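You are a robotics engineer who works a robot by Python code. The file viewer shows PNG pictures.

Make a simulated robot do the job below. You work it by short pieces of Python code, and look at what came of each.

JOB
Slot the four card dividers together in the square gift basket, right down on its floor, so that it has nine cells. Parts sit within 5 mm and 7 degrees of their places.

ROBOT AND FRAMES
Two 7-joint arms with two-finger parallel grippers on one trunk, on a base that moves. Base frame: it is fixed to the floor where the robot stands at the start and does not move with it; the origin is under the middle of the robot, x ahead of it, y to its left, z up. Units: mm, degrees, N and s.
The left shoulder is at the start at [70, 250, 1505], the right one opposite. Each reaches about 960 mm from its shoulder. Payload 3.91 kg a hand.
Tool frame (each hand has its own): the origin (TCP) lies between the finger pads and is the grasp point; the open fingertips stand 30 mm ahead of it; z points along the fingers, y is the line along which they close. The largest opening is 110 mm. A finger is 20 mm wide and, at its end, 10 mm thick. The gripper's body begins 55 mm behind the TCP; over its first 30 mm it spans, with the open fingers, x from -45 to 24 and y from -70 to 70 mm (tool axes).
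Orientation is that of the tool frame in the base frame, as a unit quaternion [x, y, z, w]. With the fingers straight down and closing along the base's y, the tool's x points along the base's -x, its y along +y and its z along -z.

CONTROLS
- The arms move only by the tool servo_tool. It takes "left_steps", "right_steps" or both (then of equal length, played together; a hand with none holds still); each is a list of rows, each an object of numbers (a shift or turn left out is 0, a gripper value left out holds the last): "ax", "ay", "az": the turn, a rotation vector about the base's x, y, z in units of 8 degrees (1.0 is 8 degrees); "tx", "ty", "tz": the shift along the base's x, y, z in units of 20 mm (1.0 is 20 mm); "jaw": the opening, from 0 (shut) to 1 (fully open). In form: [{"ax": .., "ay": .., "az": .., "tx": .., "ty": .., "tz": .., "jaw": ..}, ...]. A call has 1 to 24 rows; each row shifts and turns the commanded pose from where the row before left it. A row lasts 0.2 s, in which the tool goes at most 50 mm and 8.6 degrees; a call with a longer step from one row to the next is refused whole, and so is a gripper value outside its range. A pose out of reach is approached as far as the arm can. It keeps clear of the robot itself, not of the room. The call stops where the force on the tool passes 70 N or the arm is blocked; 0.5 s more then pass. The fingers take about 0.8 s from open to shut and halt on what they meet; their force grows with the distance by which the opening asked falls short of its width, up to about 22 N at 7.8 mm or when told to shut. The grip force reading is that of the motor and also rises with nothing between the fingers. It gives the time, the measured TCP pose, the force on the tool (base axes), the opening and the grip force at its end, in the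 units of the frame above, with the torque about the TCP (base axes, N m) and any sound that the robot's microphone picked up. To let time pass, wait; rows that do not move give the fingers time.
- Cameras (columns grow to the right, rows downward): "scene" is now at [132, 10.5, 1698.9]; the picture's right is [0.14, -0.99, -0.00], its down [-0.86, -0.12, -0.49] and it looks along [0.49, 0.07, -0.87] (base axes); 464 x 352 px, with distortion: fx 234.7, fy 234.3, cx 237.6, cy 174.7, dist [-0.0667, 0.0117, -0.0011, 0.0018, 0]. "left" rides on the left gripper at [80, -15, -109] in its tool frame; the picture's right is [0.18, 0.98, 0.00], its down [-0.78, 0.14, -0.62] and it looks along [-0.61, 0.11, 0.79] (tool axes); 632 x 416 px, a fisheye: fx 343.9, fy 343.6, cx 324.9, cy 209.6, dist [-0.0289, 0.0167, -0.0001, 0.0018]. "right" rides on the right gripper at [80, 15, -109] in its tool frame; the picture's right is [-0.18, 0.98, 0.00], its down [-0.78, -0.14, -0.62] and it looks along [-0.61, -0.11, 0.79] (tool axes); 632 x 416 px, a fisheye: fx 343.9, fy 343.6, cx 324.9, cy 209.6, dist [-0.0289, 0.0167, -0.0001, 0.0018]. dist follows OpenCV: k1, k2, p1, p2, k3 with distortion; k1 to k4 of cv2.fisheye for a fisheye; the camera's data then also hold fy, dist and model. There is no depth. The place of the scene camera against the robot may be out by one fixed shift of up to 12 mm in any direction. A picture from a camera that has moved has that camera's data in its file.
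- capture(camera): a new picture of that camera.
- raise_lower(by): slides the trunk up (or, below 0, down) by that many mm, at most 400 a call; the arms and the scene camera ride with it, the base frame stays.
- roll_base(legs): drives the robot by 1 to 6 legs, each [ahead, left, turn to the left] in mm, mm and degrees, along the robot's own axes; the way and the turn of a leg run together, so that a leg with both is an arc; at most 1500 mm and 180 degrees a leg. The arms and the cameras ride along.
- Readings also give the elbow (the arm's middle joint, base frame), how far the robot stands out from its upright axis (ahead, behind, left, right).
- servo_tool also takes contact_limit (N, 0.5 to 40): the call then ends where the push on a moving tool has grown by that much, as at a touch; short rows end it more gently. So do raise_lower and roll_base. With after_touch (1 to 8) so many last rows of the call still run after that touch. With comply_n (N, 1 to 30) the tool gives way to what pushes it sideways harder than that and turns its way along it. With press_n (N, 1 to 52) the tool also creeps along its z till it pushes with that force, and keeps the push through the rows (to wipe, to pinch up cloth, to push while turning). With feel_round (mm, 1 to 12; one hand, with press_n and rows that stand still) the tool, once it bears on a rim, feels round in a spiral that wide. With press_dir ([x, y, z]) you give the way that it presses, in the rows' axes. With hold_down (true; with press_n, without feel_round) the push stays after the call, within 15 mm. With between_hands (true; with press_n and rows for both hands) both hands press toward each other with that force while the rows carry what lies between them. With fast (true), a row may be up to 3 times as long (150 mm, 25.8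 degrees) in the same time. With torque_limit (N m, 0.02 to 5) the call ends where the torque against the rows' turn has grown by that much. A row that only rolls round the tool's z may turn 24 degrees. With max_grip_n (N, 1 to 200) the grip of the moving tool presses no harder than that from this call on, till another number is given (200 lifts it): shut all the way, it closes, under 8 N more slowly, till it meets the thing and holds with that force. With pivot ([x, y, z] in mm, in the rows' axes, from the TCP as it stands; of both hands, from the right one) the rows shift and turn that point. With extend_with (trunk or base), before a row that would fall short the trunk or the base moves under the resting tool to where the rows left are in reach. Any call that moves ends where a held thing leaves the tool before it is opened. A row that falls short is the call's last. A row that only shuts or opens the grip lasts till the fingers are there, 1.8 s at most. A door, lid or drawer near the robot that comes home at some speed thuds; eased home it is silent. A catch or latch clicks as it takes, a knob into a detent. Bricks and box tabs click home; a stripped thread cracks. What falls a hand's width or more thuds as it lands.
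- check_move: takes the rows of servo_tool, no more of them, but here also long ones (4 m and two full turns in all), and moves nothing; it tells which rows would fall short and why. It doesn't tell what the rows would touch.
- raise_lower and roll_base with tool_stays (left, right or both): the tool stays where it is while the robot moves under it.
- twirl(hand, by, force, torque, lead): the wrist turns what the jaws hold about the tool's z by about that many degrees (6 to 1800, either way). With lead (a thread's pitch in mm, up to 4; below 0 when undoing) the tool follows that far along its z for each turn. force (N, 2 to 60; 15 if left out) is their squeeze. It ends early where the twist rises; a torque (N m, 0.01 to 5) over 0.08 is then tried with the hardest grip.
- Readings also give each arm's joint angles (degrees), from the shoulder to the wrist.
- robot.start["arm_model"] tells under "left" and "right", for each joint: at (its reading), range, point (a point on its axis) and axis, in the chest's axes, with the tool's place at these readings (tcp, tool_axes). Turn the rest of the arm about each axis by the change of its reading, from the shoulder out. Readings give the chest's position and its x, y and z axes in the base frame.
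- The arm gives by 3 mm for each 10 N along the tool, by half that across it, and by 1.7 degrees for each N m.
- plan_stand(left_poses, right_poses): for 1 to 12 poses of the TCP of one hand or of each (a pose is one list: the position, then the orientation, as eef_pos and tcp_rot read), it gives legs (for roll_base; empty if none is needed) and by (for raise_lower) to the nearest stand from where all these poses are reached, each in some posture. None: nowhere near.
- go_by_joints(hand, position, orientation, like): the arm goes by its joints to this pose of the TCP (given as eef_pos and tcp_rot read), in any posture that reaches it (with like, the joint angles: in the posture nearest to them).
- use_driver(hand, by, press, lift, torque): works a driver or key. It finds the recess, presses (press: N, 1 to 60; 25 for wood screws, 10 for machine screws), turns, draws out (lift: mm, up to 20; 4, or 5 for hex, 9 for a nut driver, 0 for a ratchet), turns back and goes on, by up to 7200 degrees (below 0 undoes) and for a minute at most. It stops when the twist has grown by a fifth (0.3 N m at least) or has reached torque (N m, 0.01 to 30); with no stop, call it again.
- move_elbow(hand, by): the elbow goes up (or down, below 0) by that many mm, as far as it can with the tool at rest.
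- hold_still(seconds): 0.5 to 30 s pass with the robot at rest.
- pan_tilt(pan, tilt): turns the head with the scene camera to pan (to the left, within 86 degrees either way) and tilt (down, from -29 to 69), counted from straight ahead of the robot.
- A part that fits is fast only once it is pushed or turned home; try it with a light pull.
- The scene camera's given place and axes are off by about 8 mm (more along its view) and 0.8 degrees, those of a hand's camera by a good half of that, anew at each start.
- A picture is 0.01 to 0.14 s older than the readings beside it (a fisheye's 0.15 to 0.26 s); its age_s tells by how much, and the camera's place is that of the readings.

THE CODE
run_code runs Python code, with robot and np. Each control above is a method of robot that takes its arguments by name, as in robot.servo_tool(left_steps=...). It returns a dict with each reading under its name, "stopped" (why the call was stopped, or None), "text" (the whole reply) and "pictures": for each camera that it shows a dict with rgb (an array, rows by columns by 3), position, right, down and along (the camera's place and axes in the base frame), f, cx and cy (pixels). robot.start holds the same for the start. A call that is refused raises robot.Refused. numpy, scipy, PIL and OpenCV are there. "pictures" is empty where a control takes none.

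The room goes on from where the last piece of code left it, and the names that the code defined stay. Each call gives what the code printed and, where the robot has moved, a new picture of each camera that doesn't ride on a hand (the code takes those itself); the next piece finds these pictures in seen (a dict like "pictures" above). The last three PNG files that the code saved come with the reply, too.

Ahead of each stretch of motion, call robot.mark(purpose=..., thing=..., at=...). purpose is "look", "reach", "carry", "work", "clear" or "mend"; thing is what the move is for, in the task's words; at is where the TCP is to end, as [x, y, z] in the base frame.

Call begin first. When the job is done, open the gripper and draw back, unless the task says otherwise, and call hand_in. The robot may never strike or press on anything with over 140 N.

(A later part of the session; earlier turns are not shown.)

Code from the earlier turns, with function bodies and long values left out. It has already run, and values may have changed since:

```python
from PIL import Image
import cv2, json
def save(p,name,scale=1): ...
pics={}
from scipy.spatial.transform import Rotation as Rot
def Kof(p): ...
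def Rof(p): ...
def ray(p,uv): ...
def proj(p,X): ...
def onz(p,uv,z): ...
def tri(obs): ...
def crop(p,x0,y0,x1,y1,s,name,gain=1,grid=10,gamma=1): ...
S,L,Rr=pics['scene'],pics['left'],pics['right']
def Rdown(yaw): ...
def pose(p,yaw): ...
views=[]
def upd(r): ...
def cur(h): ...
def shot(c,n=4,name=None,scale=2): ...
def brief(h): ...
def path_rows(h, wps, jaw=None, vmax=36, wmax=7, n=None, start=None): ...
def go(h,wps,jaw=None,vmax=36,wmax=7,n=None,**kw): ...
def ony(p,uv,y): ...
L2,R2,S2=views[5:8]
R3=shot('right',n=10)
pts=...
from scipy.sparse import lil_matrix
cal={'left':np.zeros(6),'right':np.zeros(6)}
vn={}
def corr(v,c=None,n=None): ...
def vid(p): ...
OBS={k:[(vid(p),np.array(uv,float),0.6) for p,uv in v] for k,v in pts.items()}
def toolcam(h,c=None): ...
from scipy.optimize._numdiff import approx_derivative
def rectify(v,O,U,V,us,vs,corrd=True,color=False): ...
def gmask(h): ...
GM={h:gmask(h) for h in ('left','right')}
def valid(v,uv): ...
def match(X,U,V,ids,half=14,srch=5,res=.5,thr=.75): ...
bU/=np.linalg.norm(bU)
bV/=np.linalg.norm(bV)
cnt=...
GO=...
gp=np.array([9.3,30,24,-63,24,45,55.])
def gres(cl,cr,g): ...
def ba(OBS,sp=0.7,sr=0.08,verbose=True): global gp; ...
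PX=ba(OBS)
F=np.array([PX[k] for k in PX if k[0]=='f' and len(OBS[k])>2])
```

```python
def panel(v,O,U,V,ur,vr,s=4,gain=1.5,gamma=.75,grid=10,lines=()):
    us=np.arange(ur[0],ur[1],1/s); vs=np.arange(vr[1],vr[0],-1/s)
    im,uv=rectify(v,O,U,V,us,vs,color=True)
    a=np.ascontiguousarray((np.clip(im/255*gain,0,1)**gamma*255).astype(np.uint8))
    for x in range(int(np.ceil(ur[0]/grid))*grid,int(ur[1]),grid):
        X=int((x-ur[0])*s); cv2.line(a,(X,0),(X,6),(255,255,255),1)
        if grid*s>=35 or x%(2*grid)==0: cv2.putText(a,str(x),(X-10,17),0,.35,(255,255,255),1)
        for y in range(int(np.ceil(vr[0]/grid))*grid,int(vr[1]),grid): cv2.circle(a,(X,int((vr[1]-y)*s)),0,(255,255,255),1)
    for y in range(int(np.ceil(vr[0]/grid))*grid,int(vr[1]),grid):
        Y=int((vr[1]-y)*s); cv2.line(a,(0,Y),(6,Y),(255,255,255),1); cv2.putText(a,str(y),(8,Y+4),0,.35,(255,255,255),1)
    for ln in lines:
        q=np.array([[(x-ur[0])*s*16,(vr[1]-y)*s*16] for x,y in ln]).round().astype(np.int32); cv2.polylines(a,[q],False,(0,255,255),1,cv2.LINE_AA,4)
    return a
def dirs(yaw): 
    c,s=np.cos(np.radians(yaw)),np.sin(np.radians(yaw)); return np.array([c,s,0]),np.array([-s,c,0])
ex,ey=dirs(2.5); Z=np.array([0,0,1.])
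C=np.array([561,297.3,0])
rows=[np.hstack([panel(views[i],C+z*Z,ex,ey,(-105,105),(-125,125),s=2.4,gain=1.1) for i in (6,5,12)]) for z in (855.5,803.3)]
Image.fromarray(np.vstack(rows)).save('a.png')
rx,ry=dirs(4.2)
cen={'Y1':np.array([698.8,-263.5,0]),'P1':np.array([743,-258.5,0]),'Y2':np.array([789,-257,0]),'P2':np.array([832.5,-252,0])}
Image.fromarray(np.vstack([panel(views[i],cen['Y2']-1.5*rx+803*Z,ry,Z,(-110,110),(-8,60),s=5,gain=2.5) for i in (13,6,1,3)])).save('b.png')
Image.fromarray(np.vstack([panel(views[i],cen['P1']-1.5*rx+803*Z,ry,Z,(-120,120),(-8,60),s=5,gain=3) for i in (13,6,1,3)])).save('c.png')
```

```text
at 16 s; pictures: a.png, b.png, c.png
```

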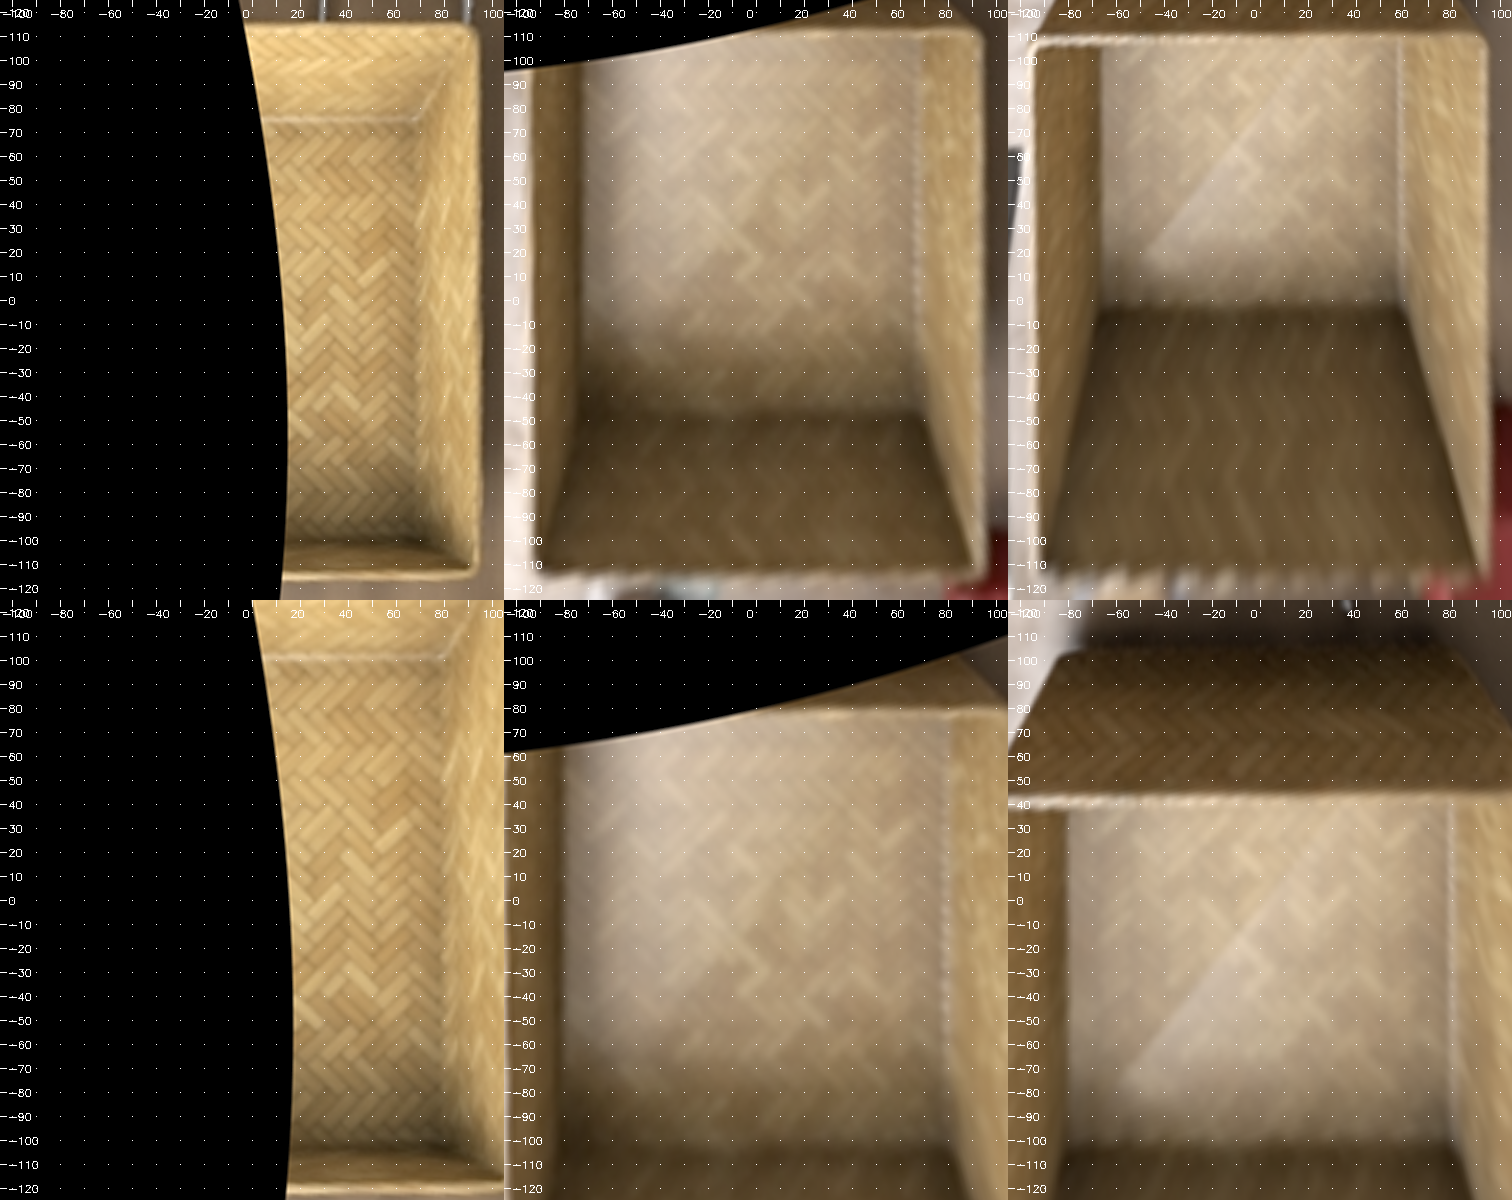

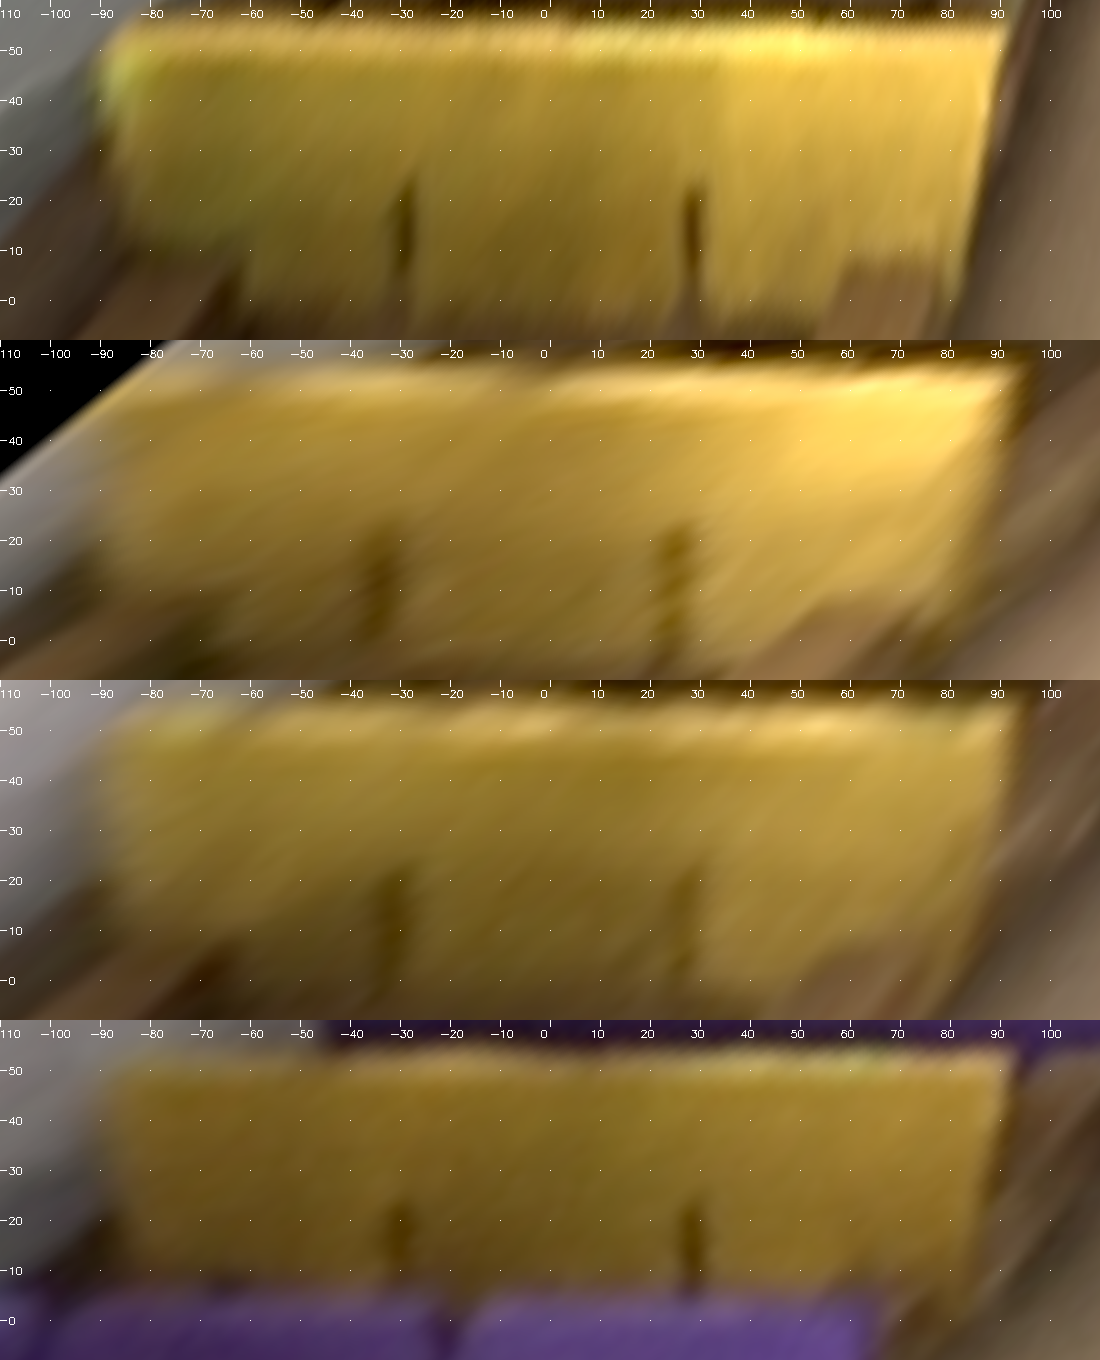

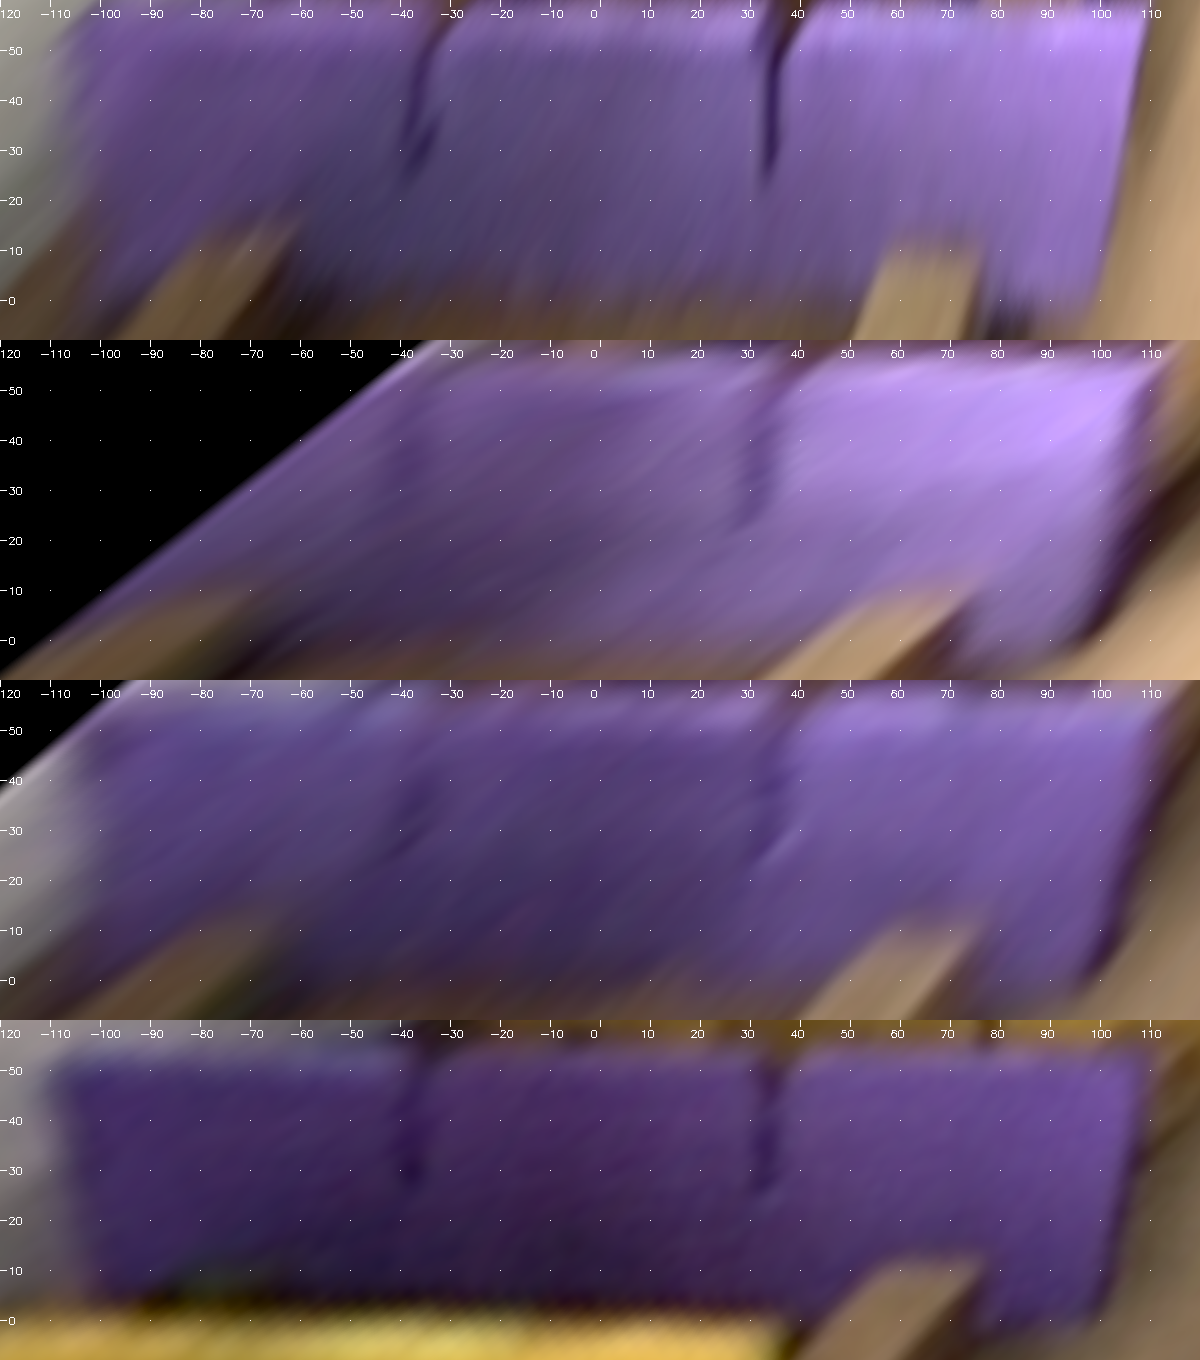

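```python
def onx(p,uv,x):
    d=ray(p,uv); t=(x-p['position'][0])/d[:,0]; return p['position']+d*t[:,None]
print('lever pad',tri([(corr(R3),(21,407)),(S,(366,153.5))]),tri([(corr(R3),(125,201)),(S,(338.5,180.5))]))
cmd={'right':(np.array([685,-150.2,1030.4]),Rdown(-40))}
log=[]
def mv(wps,jaw=None,vmax=36,wmax=7,n=None,h='right',pre=[],post=[],**kw):
    rows=pre+path_rows(h,wps,jaw,vmax,wmax,n,start=cmd[h])+post
    r=upd(robot.servo_tool(**{h+'_steps':rows},**kw)); brief(h)
    p,R=cur(h)
    if r['stopped'] is None: cmd[h]=(np.array(wps[-1][0],float),wps[-1][1])
    else: print('STOPPED',r['text'])
    print('  read-cmd',(p-cmd[h][0]).round(1),np.degrees((R*cmd[h][1].inv()).as_rotvec()).round(2))
    return r
def camtcp(v,usevn=True):
    t=toolcam(v['cam']); q=corr(v) if usevn else corr(v,None,np.zeros(6)); R=Rof(q)@Rof(t).T
    return q['position']-R@t['position'],Rot.from_matrix(R)
def rshot(n=8):
    v=shot('right',n=n); v['cmd']=cmd['right']; p,R=camtcp(v)
    print('  view',v['id'],'cam-cmd',(p-cmd['right'][0]).round(1),np.degrees((R*cmd['right'][1].inv()).as_rotvec()).round(2)); return v
YR=-85.8
robot.mark(purpose='reach',thing='card divider',at=[743,-258.5,850])
r=mv([((728,-232,975),Rdown(-75)),((743,-258.5,905),Rdown(YR))],jaw=.27,vmax=30)
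v=rshot(); crop(v,100,0,560,300,3,'a.png',gain=2,gamma=.75,grid=20)
```

```text
lever pad (array([ 591.8, -323.7, 1120.6]), [array([ -5.1, -11.7]), array([ 0.9, -2.3])]) (array([ 591.4, -309.6,  936.1]), [array([-0.3, -7.4]), array([ 1.3, -1.2])])
right t 18.5 stop None pos [ 743.1 -259.5  906.1] yaw/ry/rx [-85.95   0.32  -0.01] F [0.1, 0.6, -0.8] M [0.01, 0.02, -0.02] w 29.8 ff 0.0 elbow [389.5, -141.3, 1100.9] q [1.4, 56.1, 15.0, 69.1, 52.6, -91.5, 70.6]
  read-cmd [ 0.1 -1.   1.1] [-0.01  0.32 -0.15]
  view 14 cam-cmd [-0.8  1.4 -1.1] [ 0.03  0.25 -0.13]
at 19 s; pictures: scene, a.png
```

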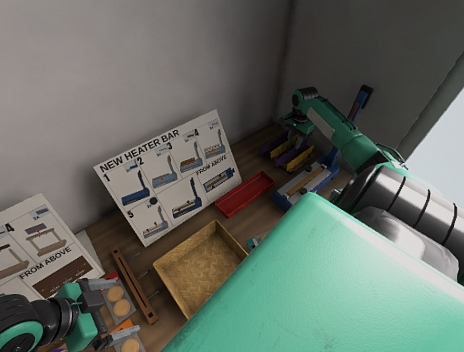

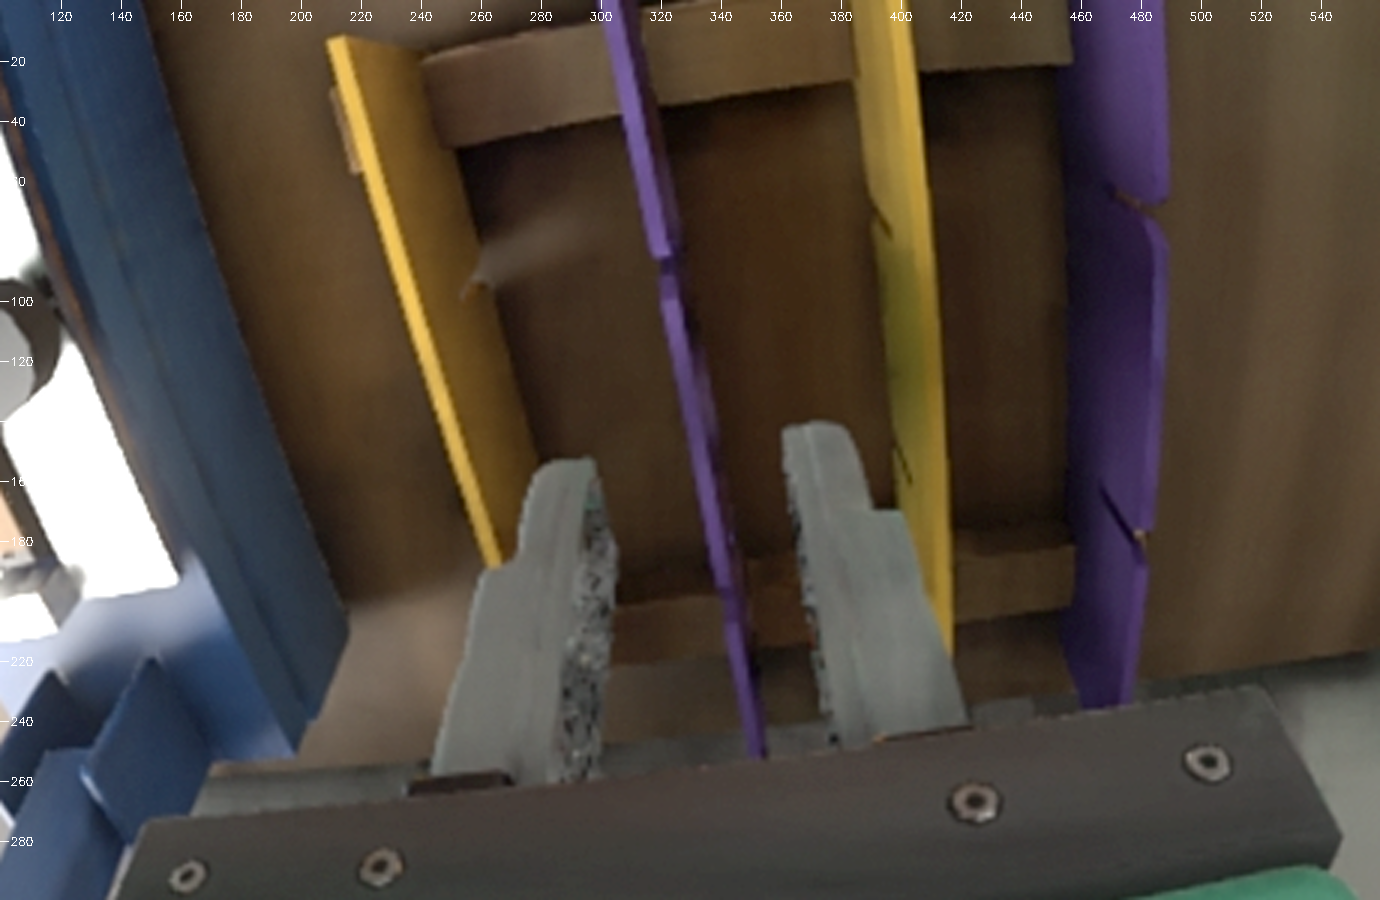

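```python
R4=views[14]
O=np.array([743,-258.5,854.])
Image.fromarray(np.hstack([panel(views[i],O,rx,ry,(-60,105),(-115,115),s=4.5,gain=2.5) for i in (13,14)])).save('a.png')
crop(R4,430,40,510,200,7,'b.png',gain=2.5,gamma=.75)
Image.fromarray(np.vstack([panel(R4,cen[k]+o*rx+803*Z,ry,Z,(-110,110),(-8,60),s=5,gain=2.5) for k,o in (('Y1',1.5),('Y2',-1.5),('P2',-1.5))])).save('c.png')
print(proj(toolcam('right'),[[9.36,15.3,29.9],[9.36,-15.3,29.9]]))
```

```text
[[360.00580657 142.68209983]
 [297.35861401 152.15532953]]
at 19 s; pictures: a.png, b.png, c.png
```

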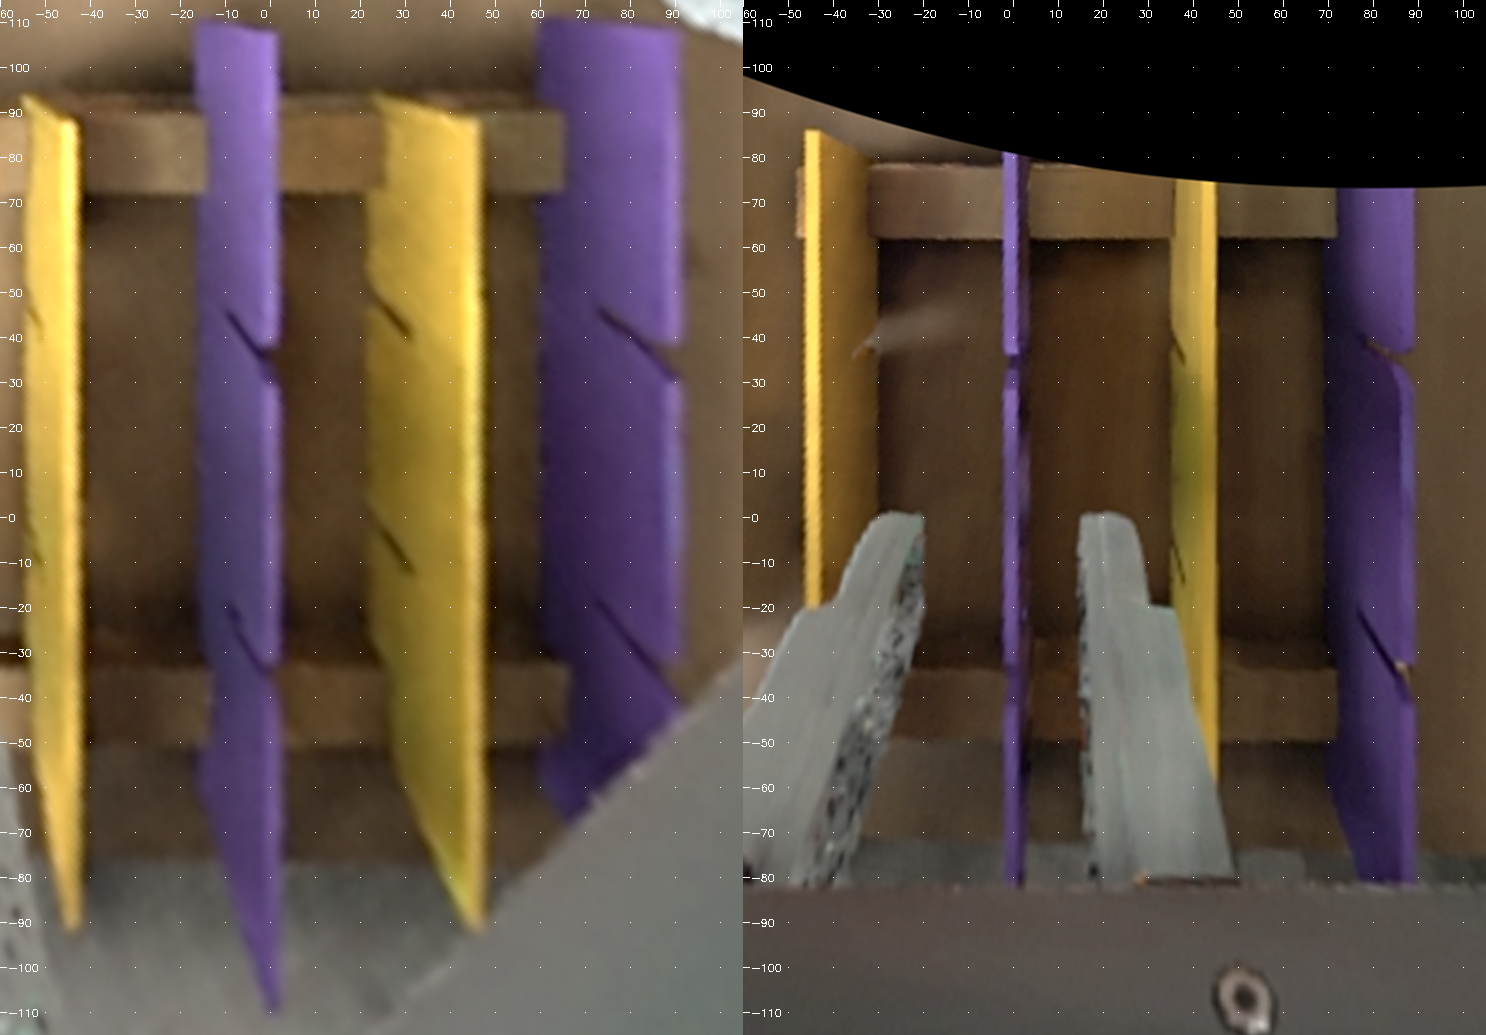

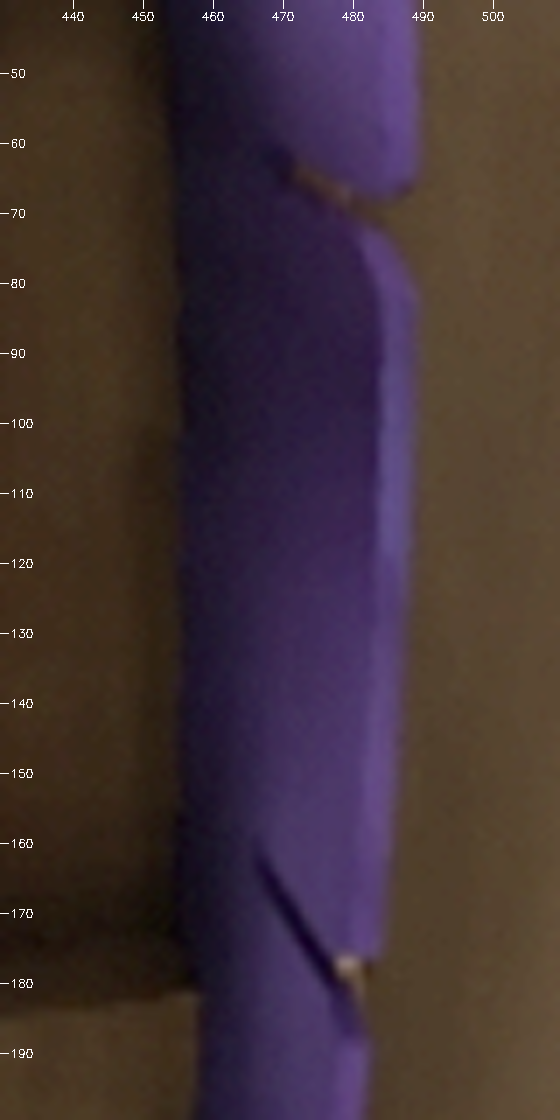

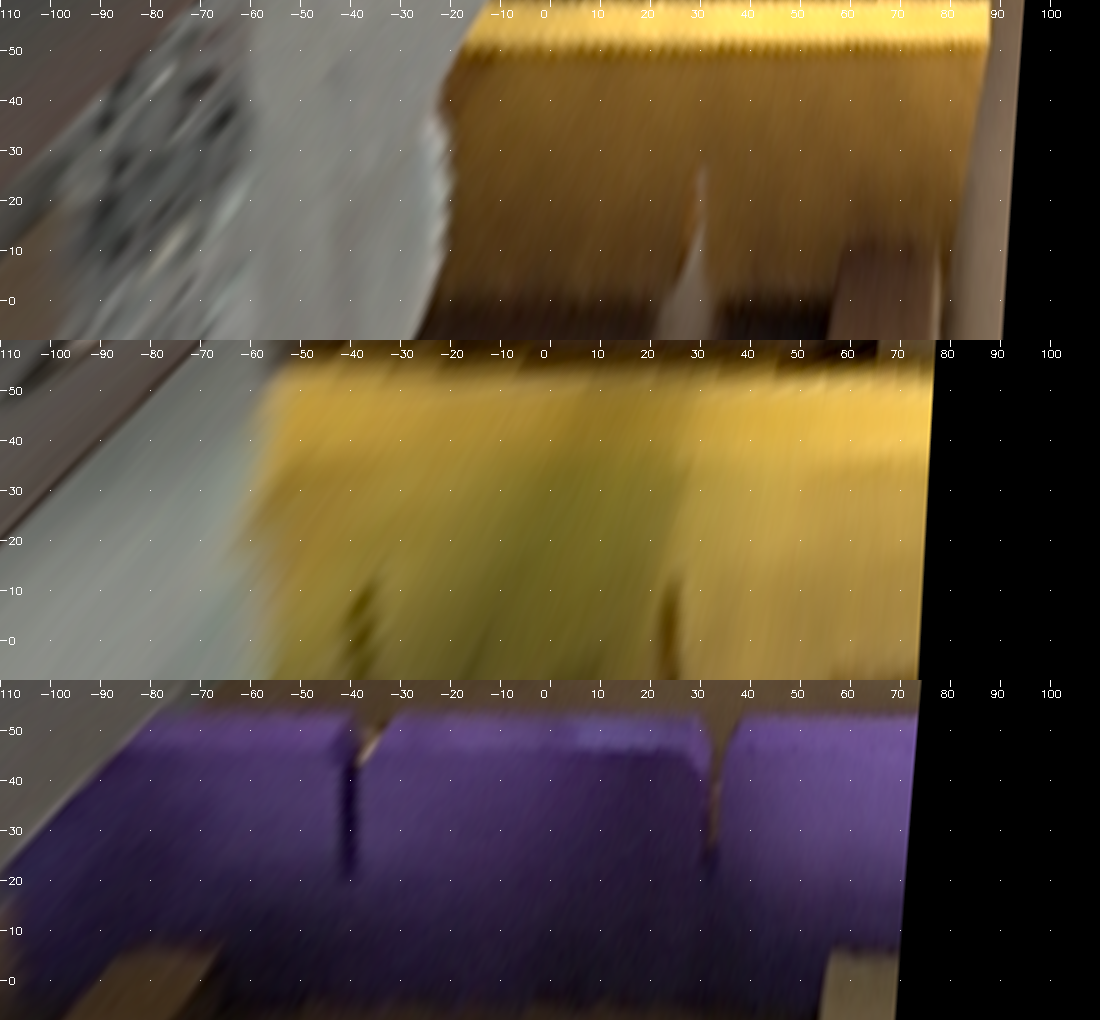

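```python
YR=-85.55
g1=np.array([743,-258.5,0])+0.2*rx-4.3*ry
RG=Rot.from_euler('y',-0.2,degrees=True)*Rdown(YR)
r=mv([(g1+880*Z,RG),(g1+850*Z,RG)],jaw=.18,vmax=16)
if r['stopped'] is None:
    v=rshot(); crop(v,100,0,560,300,3,'a.png',gain=2,gamma=.75,grid=20)
    r=upd(robot.servo_tool(right_steps=[{'jaw':0}])); brief('right')
    v=rshot(); crop(v,100,0,560,300,3,'b.png',gain=2,gamma=.75,grid=20)
```

```text
right t 20.3 stop None pos [ 743.8 -263.5  850. ] yaw/ry/rx [-85.38  -0.01  -0.32] F [0.1, 0.2, 0.3] M [0.04, -0.03, -0.03] w 20.0 ff 0.0 elbow [398.0, -130.6, 1087.7] q [4.3, 53.1, 11.4, 61.9, 50.0, -85.2, 66.7]
  read-cmd [ 0.3 -0.7  0. ] [-0.32  0.19  0.17]
  view 15 cam-cmd [ 1.5  0.4 -1.9] [-0.25  0.11  0.21]
right t 20.8 stop None pos [ 744.1 -263.7  850.3] yaw/ry/rx [-85.38   0.07  -0.25] F [-0.4, -0.1, 0.2] M [0.0, 0.0, 0.03] w 2.3 ff 21.6 elbow [397.0, -127.9, 1084.6] q [4.5, 53.1, 11.4, 61.7, 50.0, -85.3, 66.7]
  view 16 cam-cmd [ 1.9  0.1 -1.4] [-0.2   0.18  0.21]
at 22 s; pictures: scene, a.png, b.png
```

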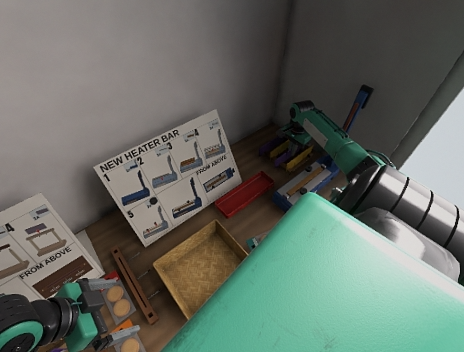

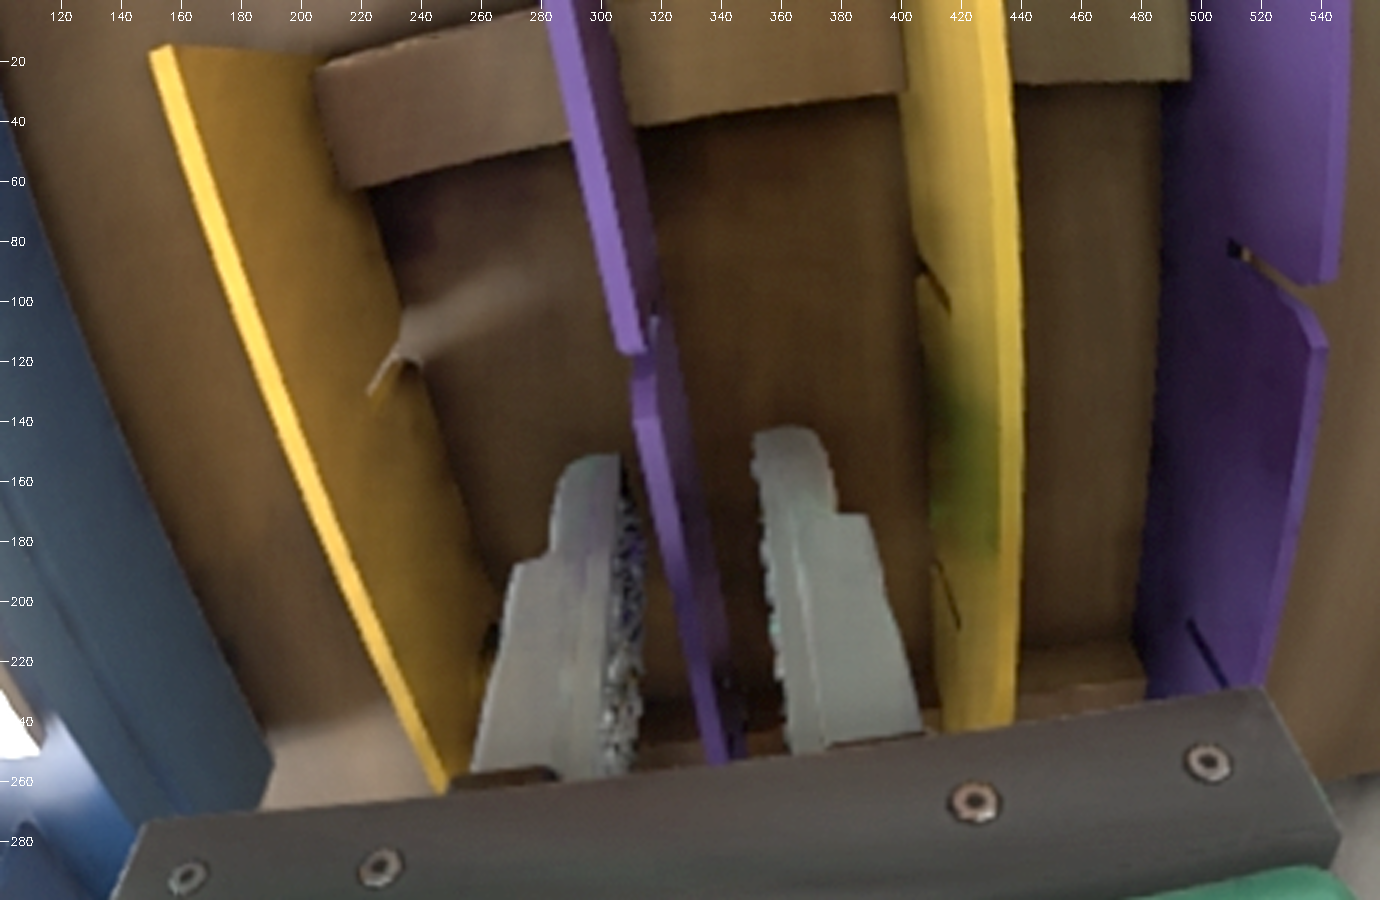

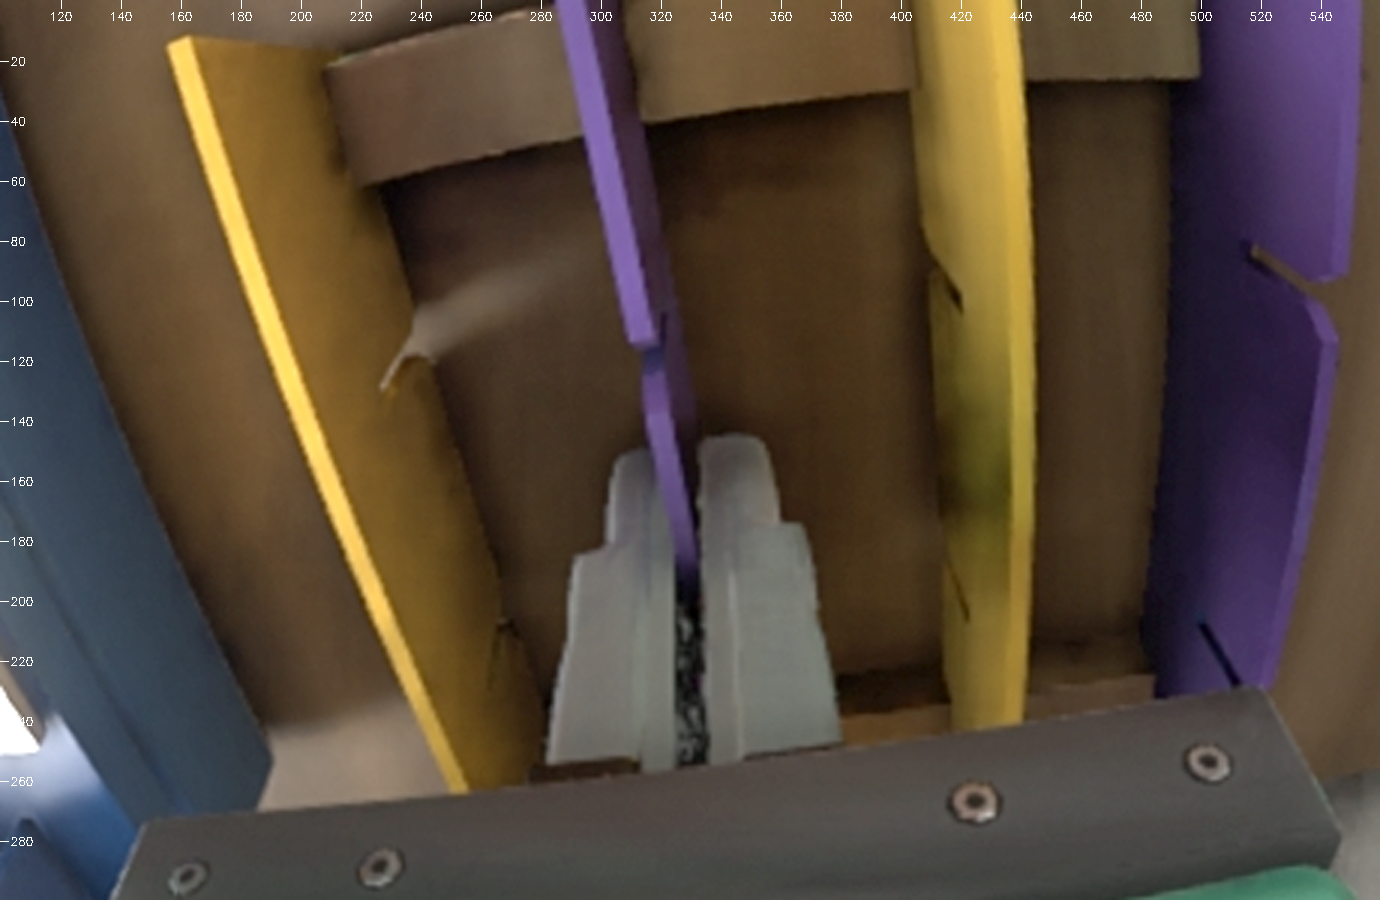

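```python
def tview(v):
    t=toolcam(v['cam']); t['avg']=v['avg']; t['rgb']=v['rgb']; return t
T=tview(views[16]); print(T['position'])
for z in (-1,-2.5,-4):
    print(z,'P1 mouth',onz(T,[(313.7,114.7),(318.3,137),(289.3,0),(328,190)],z).round(1).tolist())
    print('   Y1',onz(T,[(159.5,12.5),(252.5,262)],z).round(1).tolist(),'Y2',onz(T,[(434,0),(438.5,238)],z).round(1).tolist(),'P2',onz(T,[(546,91.5),(542.3,113.5),(522.5,226)],z).round(1).tolist())
    print('   slots',onz(T,[(419.5,103),(422,205.5),(227,130),(264,229),(517,83),(500.5,207.5)],z+25).round(1).tolist())
crop(views[16],395,60,455,230,7,'a.png',gain=2,gamma=.75)
crop(views[16],200,90,290,250,7,'b.png',gain=3,gamma=.75)
crop(views[16],480,60,560,240,7,'c.png',gain=3,gamma=.75)
```

```text
[  85.19912777   11.96566054 -117.12166   ]
-1 P1 mouth [[39.5, -0.5, -1.0], [30.3, -0.5, -1.0], [82.0, -0.5, -1.0], [5.8, -1.0, -1.0]]
   Y1 [[91.0, -45.4, -1.0], [-30.7, -45.5, -1.0]] Y2 [[76.0, 46.5, -1.0], [-30.3, 46.6, -1.0]] P2 [[39.8, 93.2, -1.0], [30.1, 92.5, -1.0], [-31.6, 93.2, -1.0]]
   slots [[28.4, 44.0, 24.0], [-29.3, 43.8, 24.0], [30.3, -43.8, 24.0], [-30.9, -42.9, 24.0], [34.9, 93.1, 24.0], [-38.8, 91.7, 24.0]]
-2.5 P1 mouth [[40.1, -0.3, -2.5], [31.0, -0.3, -2.5], [82.1, -0.4, -2.5], [6.8, -0.8, -2.5]]
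   Y1 [[90.9, -44.7, -2.5], [-29.2, -44.7, -2.5]] Y2 [[76.2, 46.0, -2.5], [-28.8, 46.2, -2.5]] P2 [[40.4, 92.2, -2.5], [30.8, 91.5, -2.5], [-30.1, 92.1, -2.5]]
   slots [[29.0, 43.6, 22.5], [-28.1, 43.5, 22.5], [30.9, -43.2, 22.5], [-29.7, -42.3, 22.5], [35.4, 92.2, 22.5], [-37.5, 90.9, 22.5]]
-4 P1 mouth [[40.7, -0.2, -4.0], [31.7, -0.2, -4.0], [82.1, -0.2, -4.0], [7.9, -0.6, -4.0]]
   Y1 [[90.8, -43.9, -4.0], [-27.7, -44.0, -4.0]] Y2 [[76.3, 45.6, -4.0], [-27.3, 45.7, -4.0]] P2 [[41.0, 91.1, -4.0], [31.5, 90.5, -4.0], [-28.6, 91.1, -4.0]]
   slots [[29.6, 43.3, 21.0], [-26.9, 43.1, 21.0], [31.4, -42.6, 21.0], [-28.4, -41.7, 21.0], [36.0, 91.3, 21.0], [-36.2, 90.0, 21.0]]
at 22 s; pictures: a.png, b.png, c.png
```

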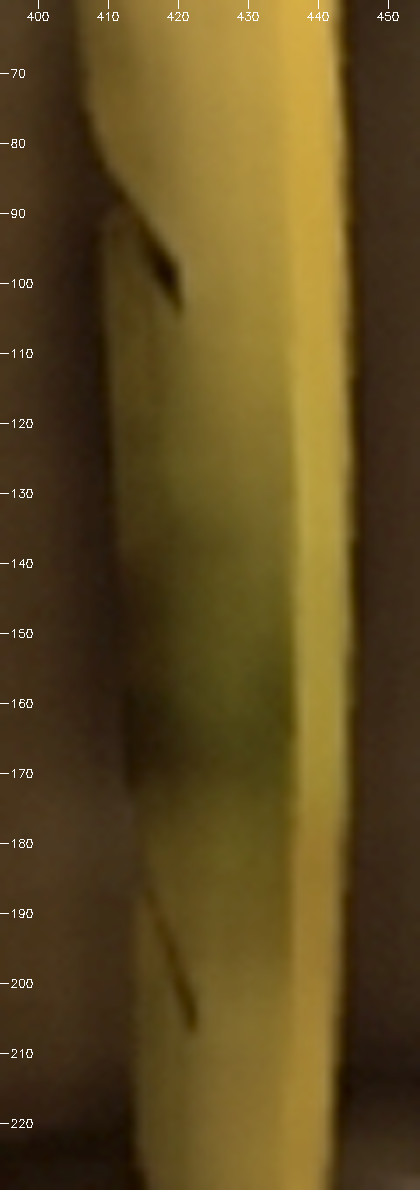

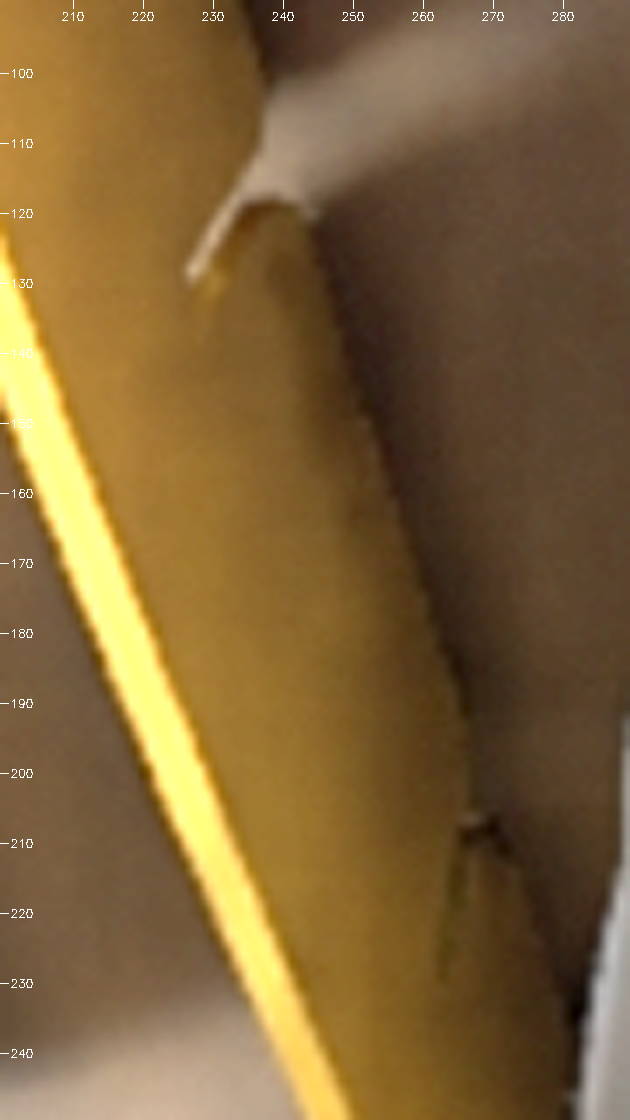

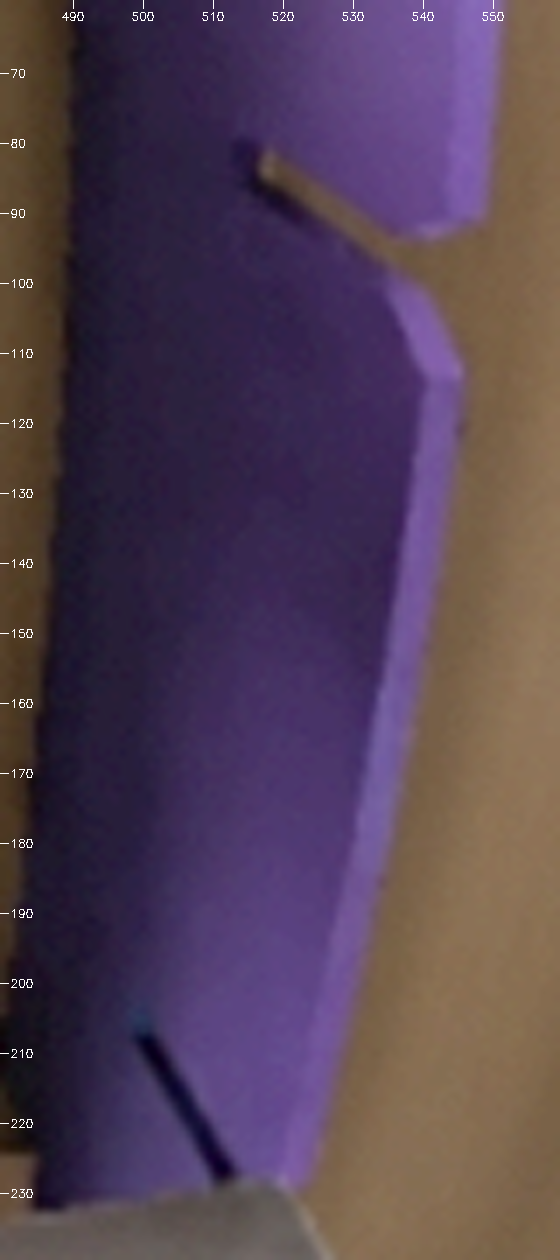

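```python
C=np.array([561.3,296.7,0]); SP=57.5
t1=C-SP/2*ex-1.1*ey; RP=Rdown(-87.5)
robot.mark(purpose='carry',thing='card divider',at=(t1+850*Z).tolist())
r=mv([(g1+875*Z,RG),(g1+915*Z,RG)],vmax=16)
v=rshot(4); crop(v,100,0,560,300,3,'a.png',gain=2,gamma=.75,grid=20)
```

```text
right t 23.3 stop None pos [ 743.  -262.6  915.8] yaw/ry/rx [-85.38   0.07  -0.25] F [0.3, 0.0, -0.7] M [-0.01, 0.01, 0.01] w 2.3 ff 22.0 elbow [386.9, -149.4, 1105.9] q [1.3, 57.3, 15.2, 69.2, 53.5, -91.8, 70.1]
  read-cmd [-0.5  0.2  0.8] [-0.25  0.27  0.17]
  view 17 cam-cmd [-0.9  0.3 -1.5] [-0.21  0.26  0.17]
at 23 s; pictures: scene, a.png
```

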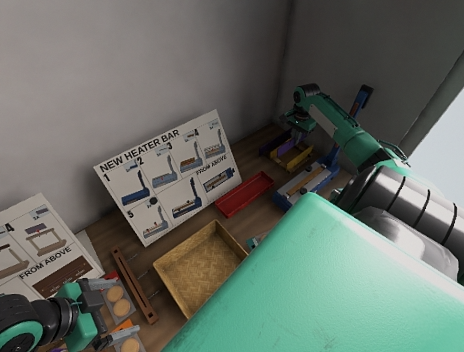

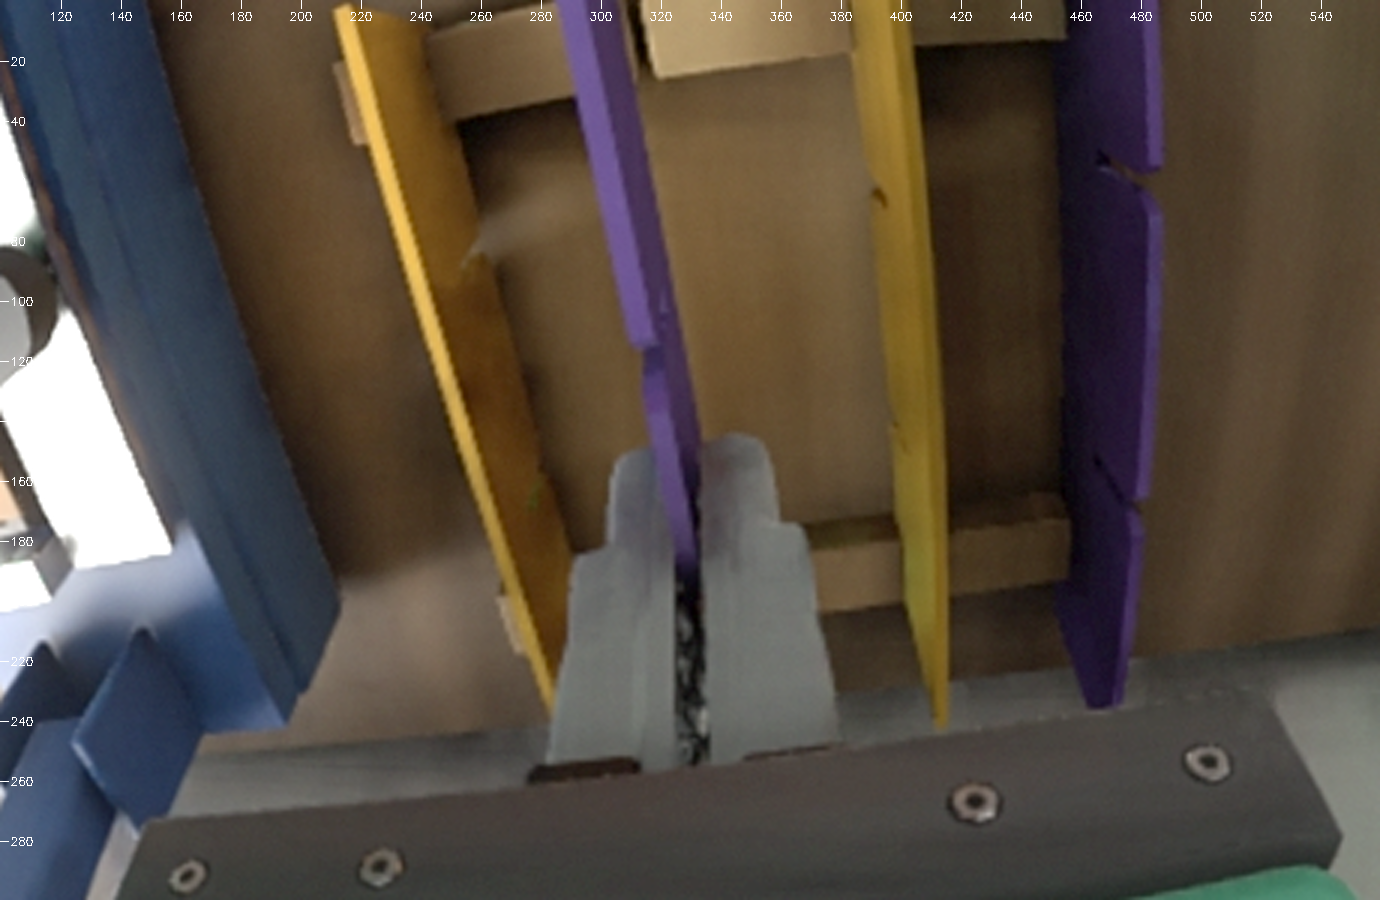

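```python
w=[((705,-170,945),Rdown(-86)),((590,150,950),Rdown(-87)),(t1+915*Z,RP)]
print(robot.check_move(right_steps=path_rows('right',w,vmax=38,start=cmd['right']))['text'])
r=mv(w,vmax=38)
v=rshot(); save(v,'a.png',2); l=shot('left',n=8,name='b.png'); brief('left')
Image.fromarray(np.hstack([panel(v,C+z*Z,ex,ey,(-105,105),(-125,125),s=3.5,gain=1.1) for z in (856,803.3)])).save('c.png')
```

```text
every row is in reach
right t 28.1 stop None pos [532.2 293.1 916.7] yaw/ry/rx [-87.32   0.    -0.  ] F [0.0, -0.4, -0.3] M [-0.03, 0.01, 0.01] w 2.3 ff 22.0 elbow [376.8, -24.9, 983.5] q [3.8, 33.9, -38.9, 135.6, 30.7, -112.4, 153.4]
  read-cmd [-0.4 -1.2  1.7] [0.   0.   0.18]
  view 18 cam-cmd [-0.4 -0.3  1.1] [-0.01  0.03  0.07]
left t 28.1 stop None pos [550.1 517.1 979.5] yaw/ry/rx [-87.6   -1.4  -29.91] F [0.2, -0.3, 0.0] M [-0.02, -0.03, 0.0] w 109.9 ff 0.1 elbow [406.4, 955.7, 1103.4] q [46.6, 39.9, -74.0, 127.8, 64.8, -69.7, -17.8]
at 28 s; pictures: scene, a.png, b.png, c.png
```

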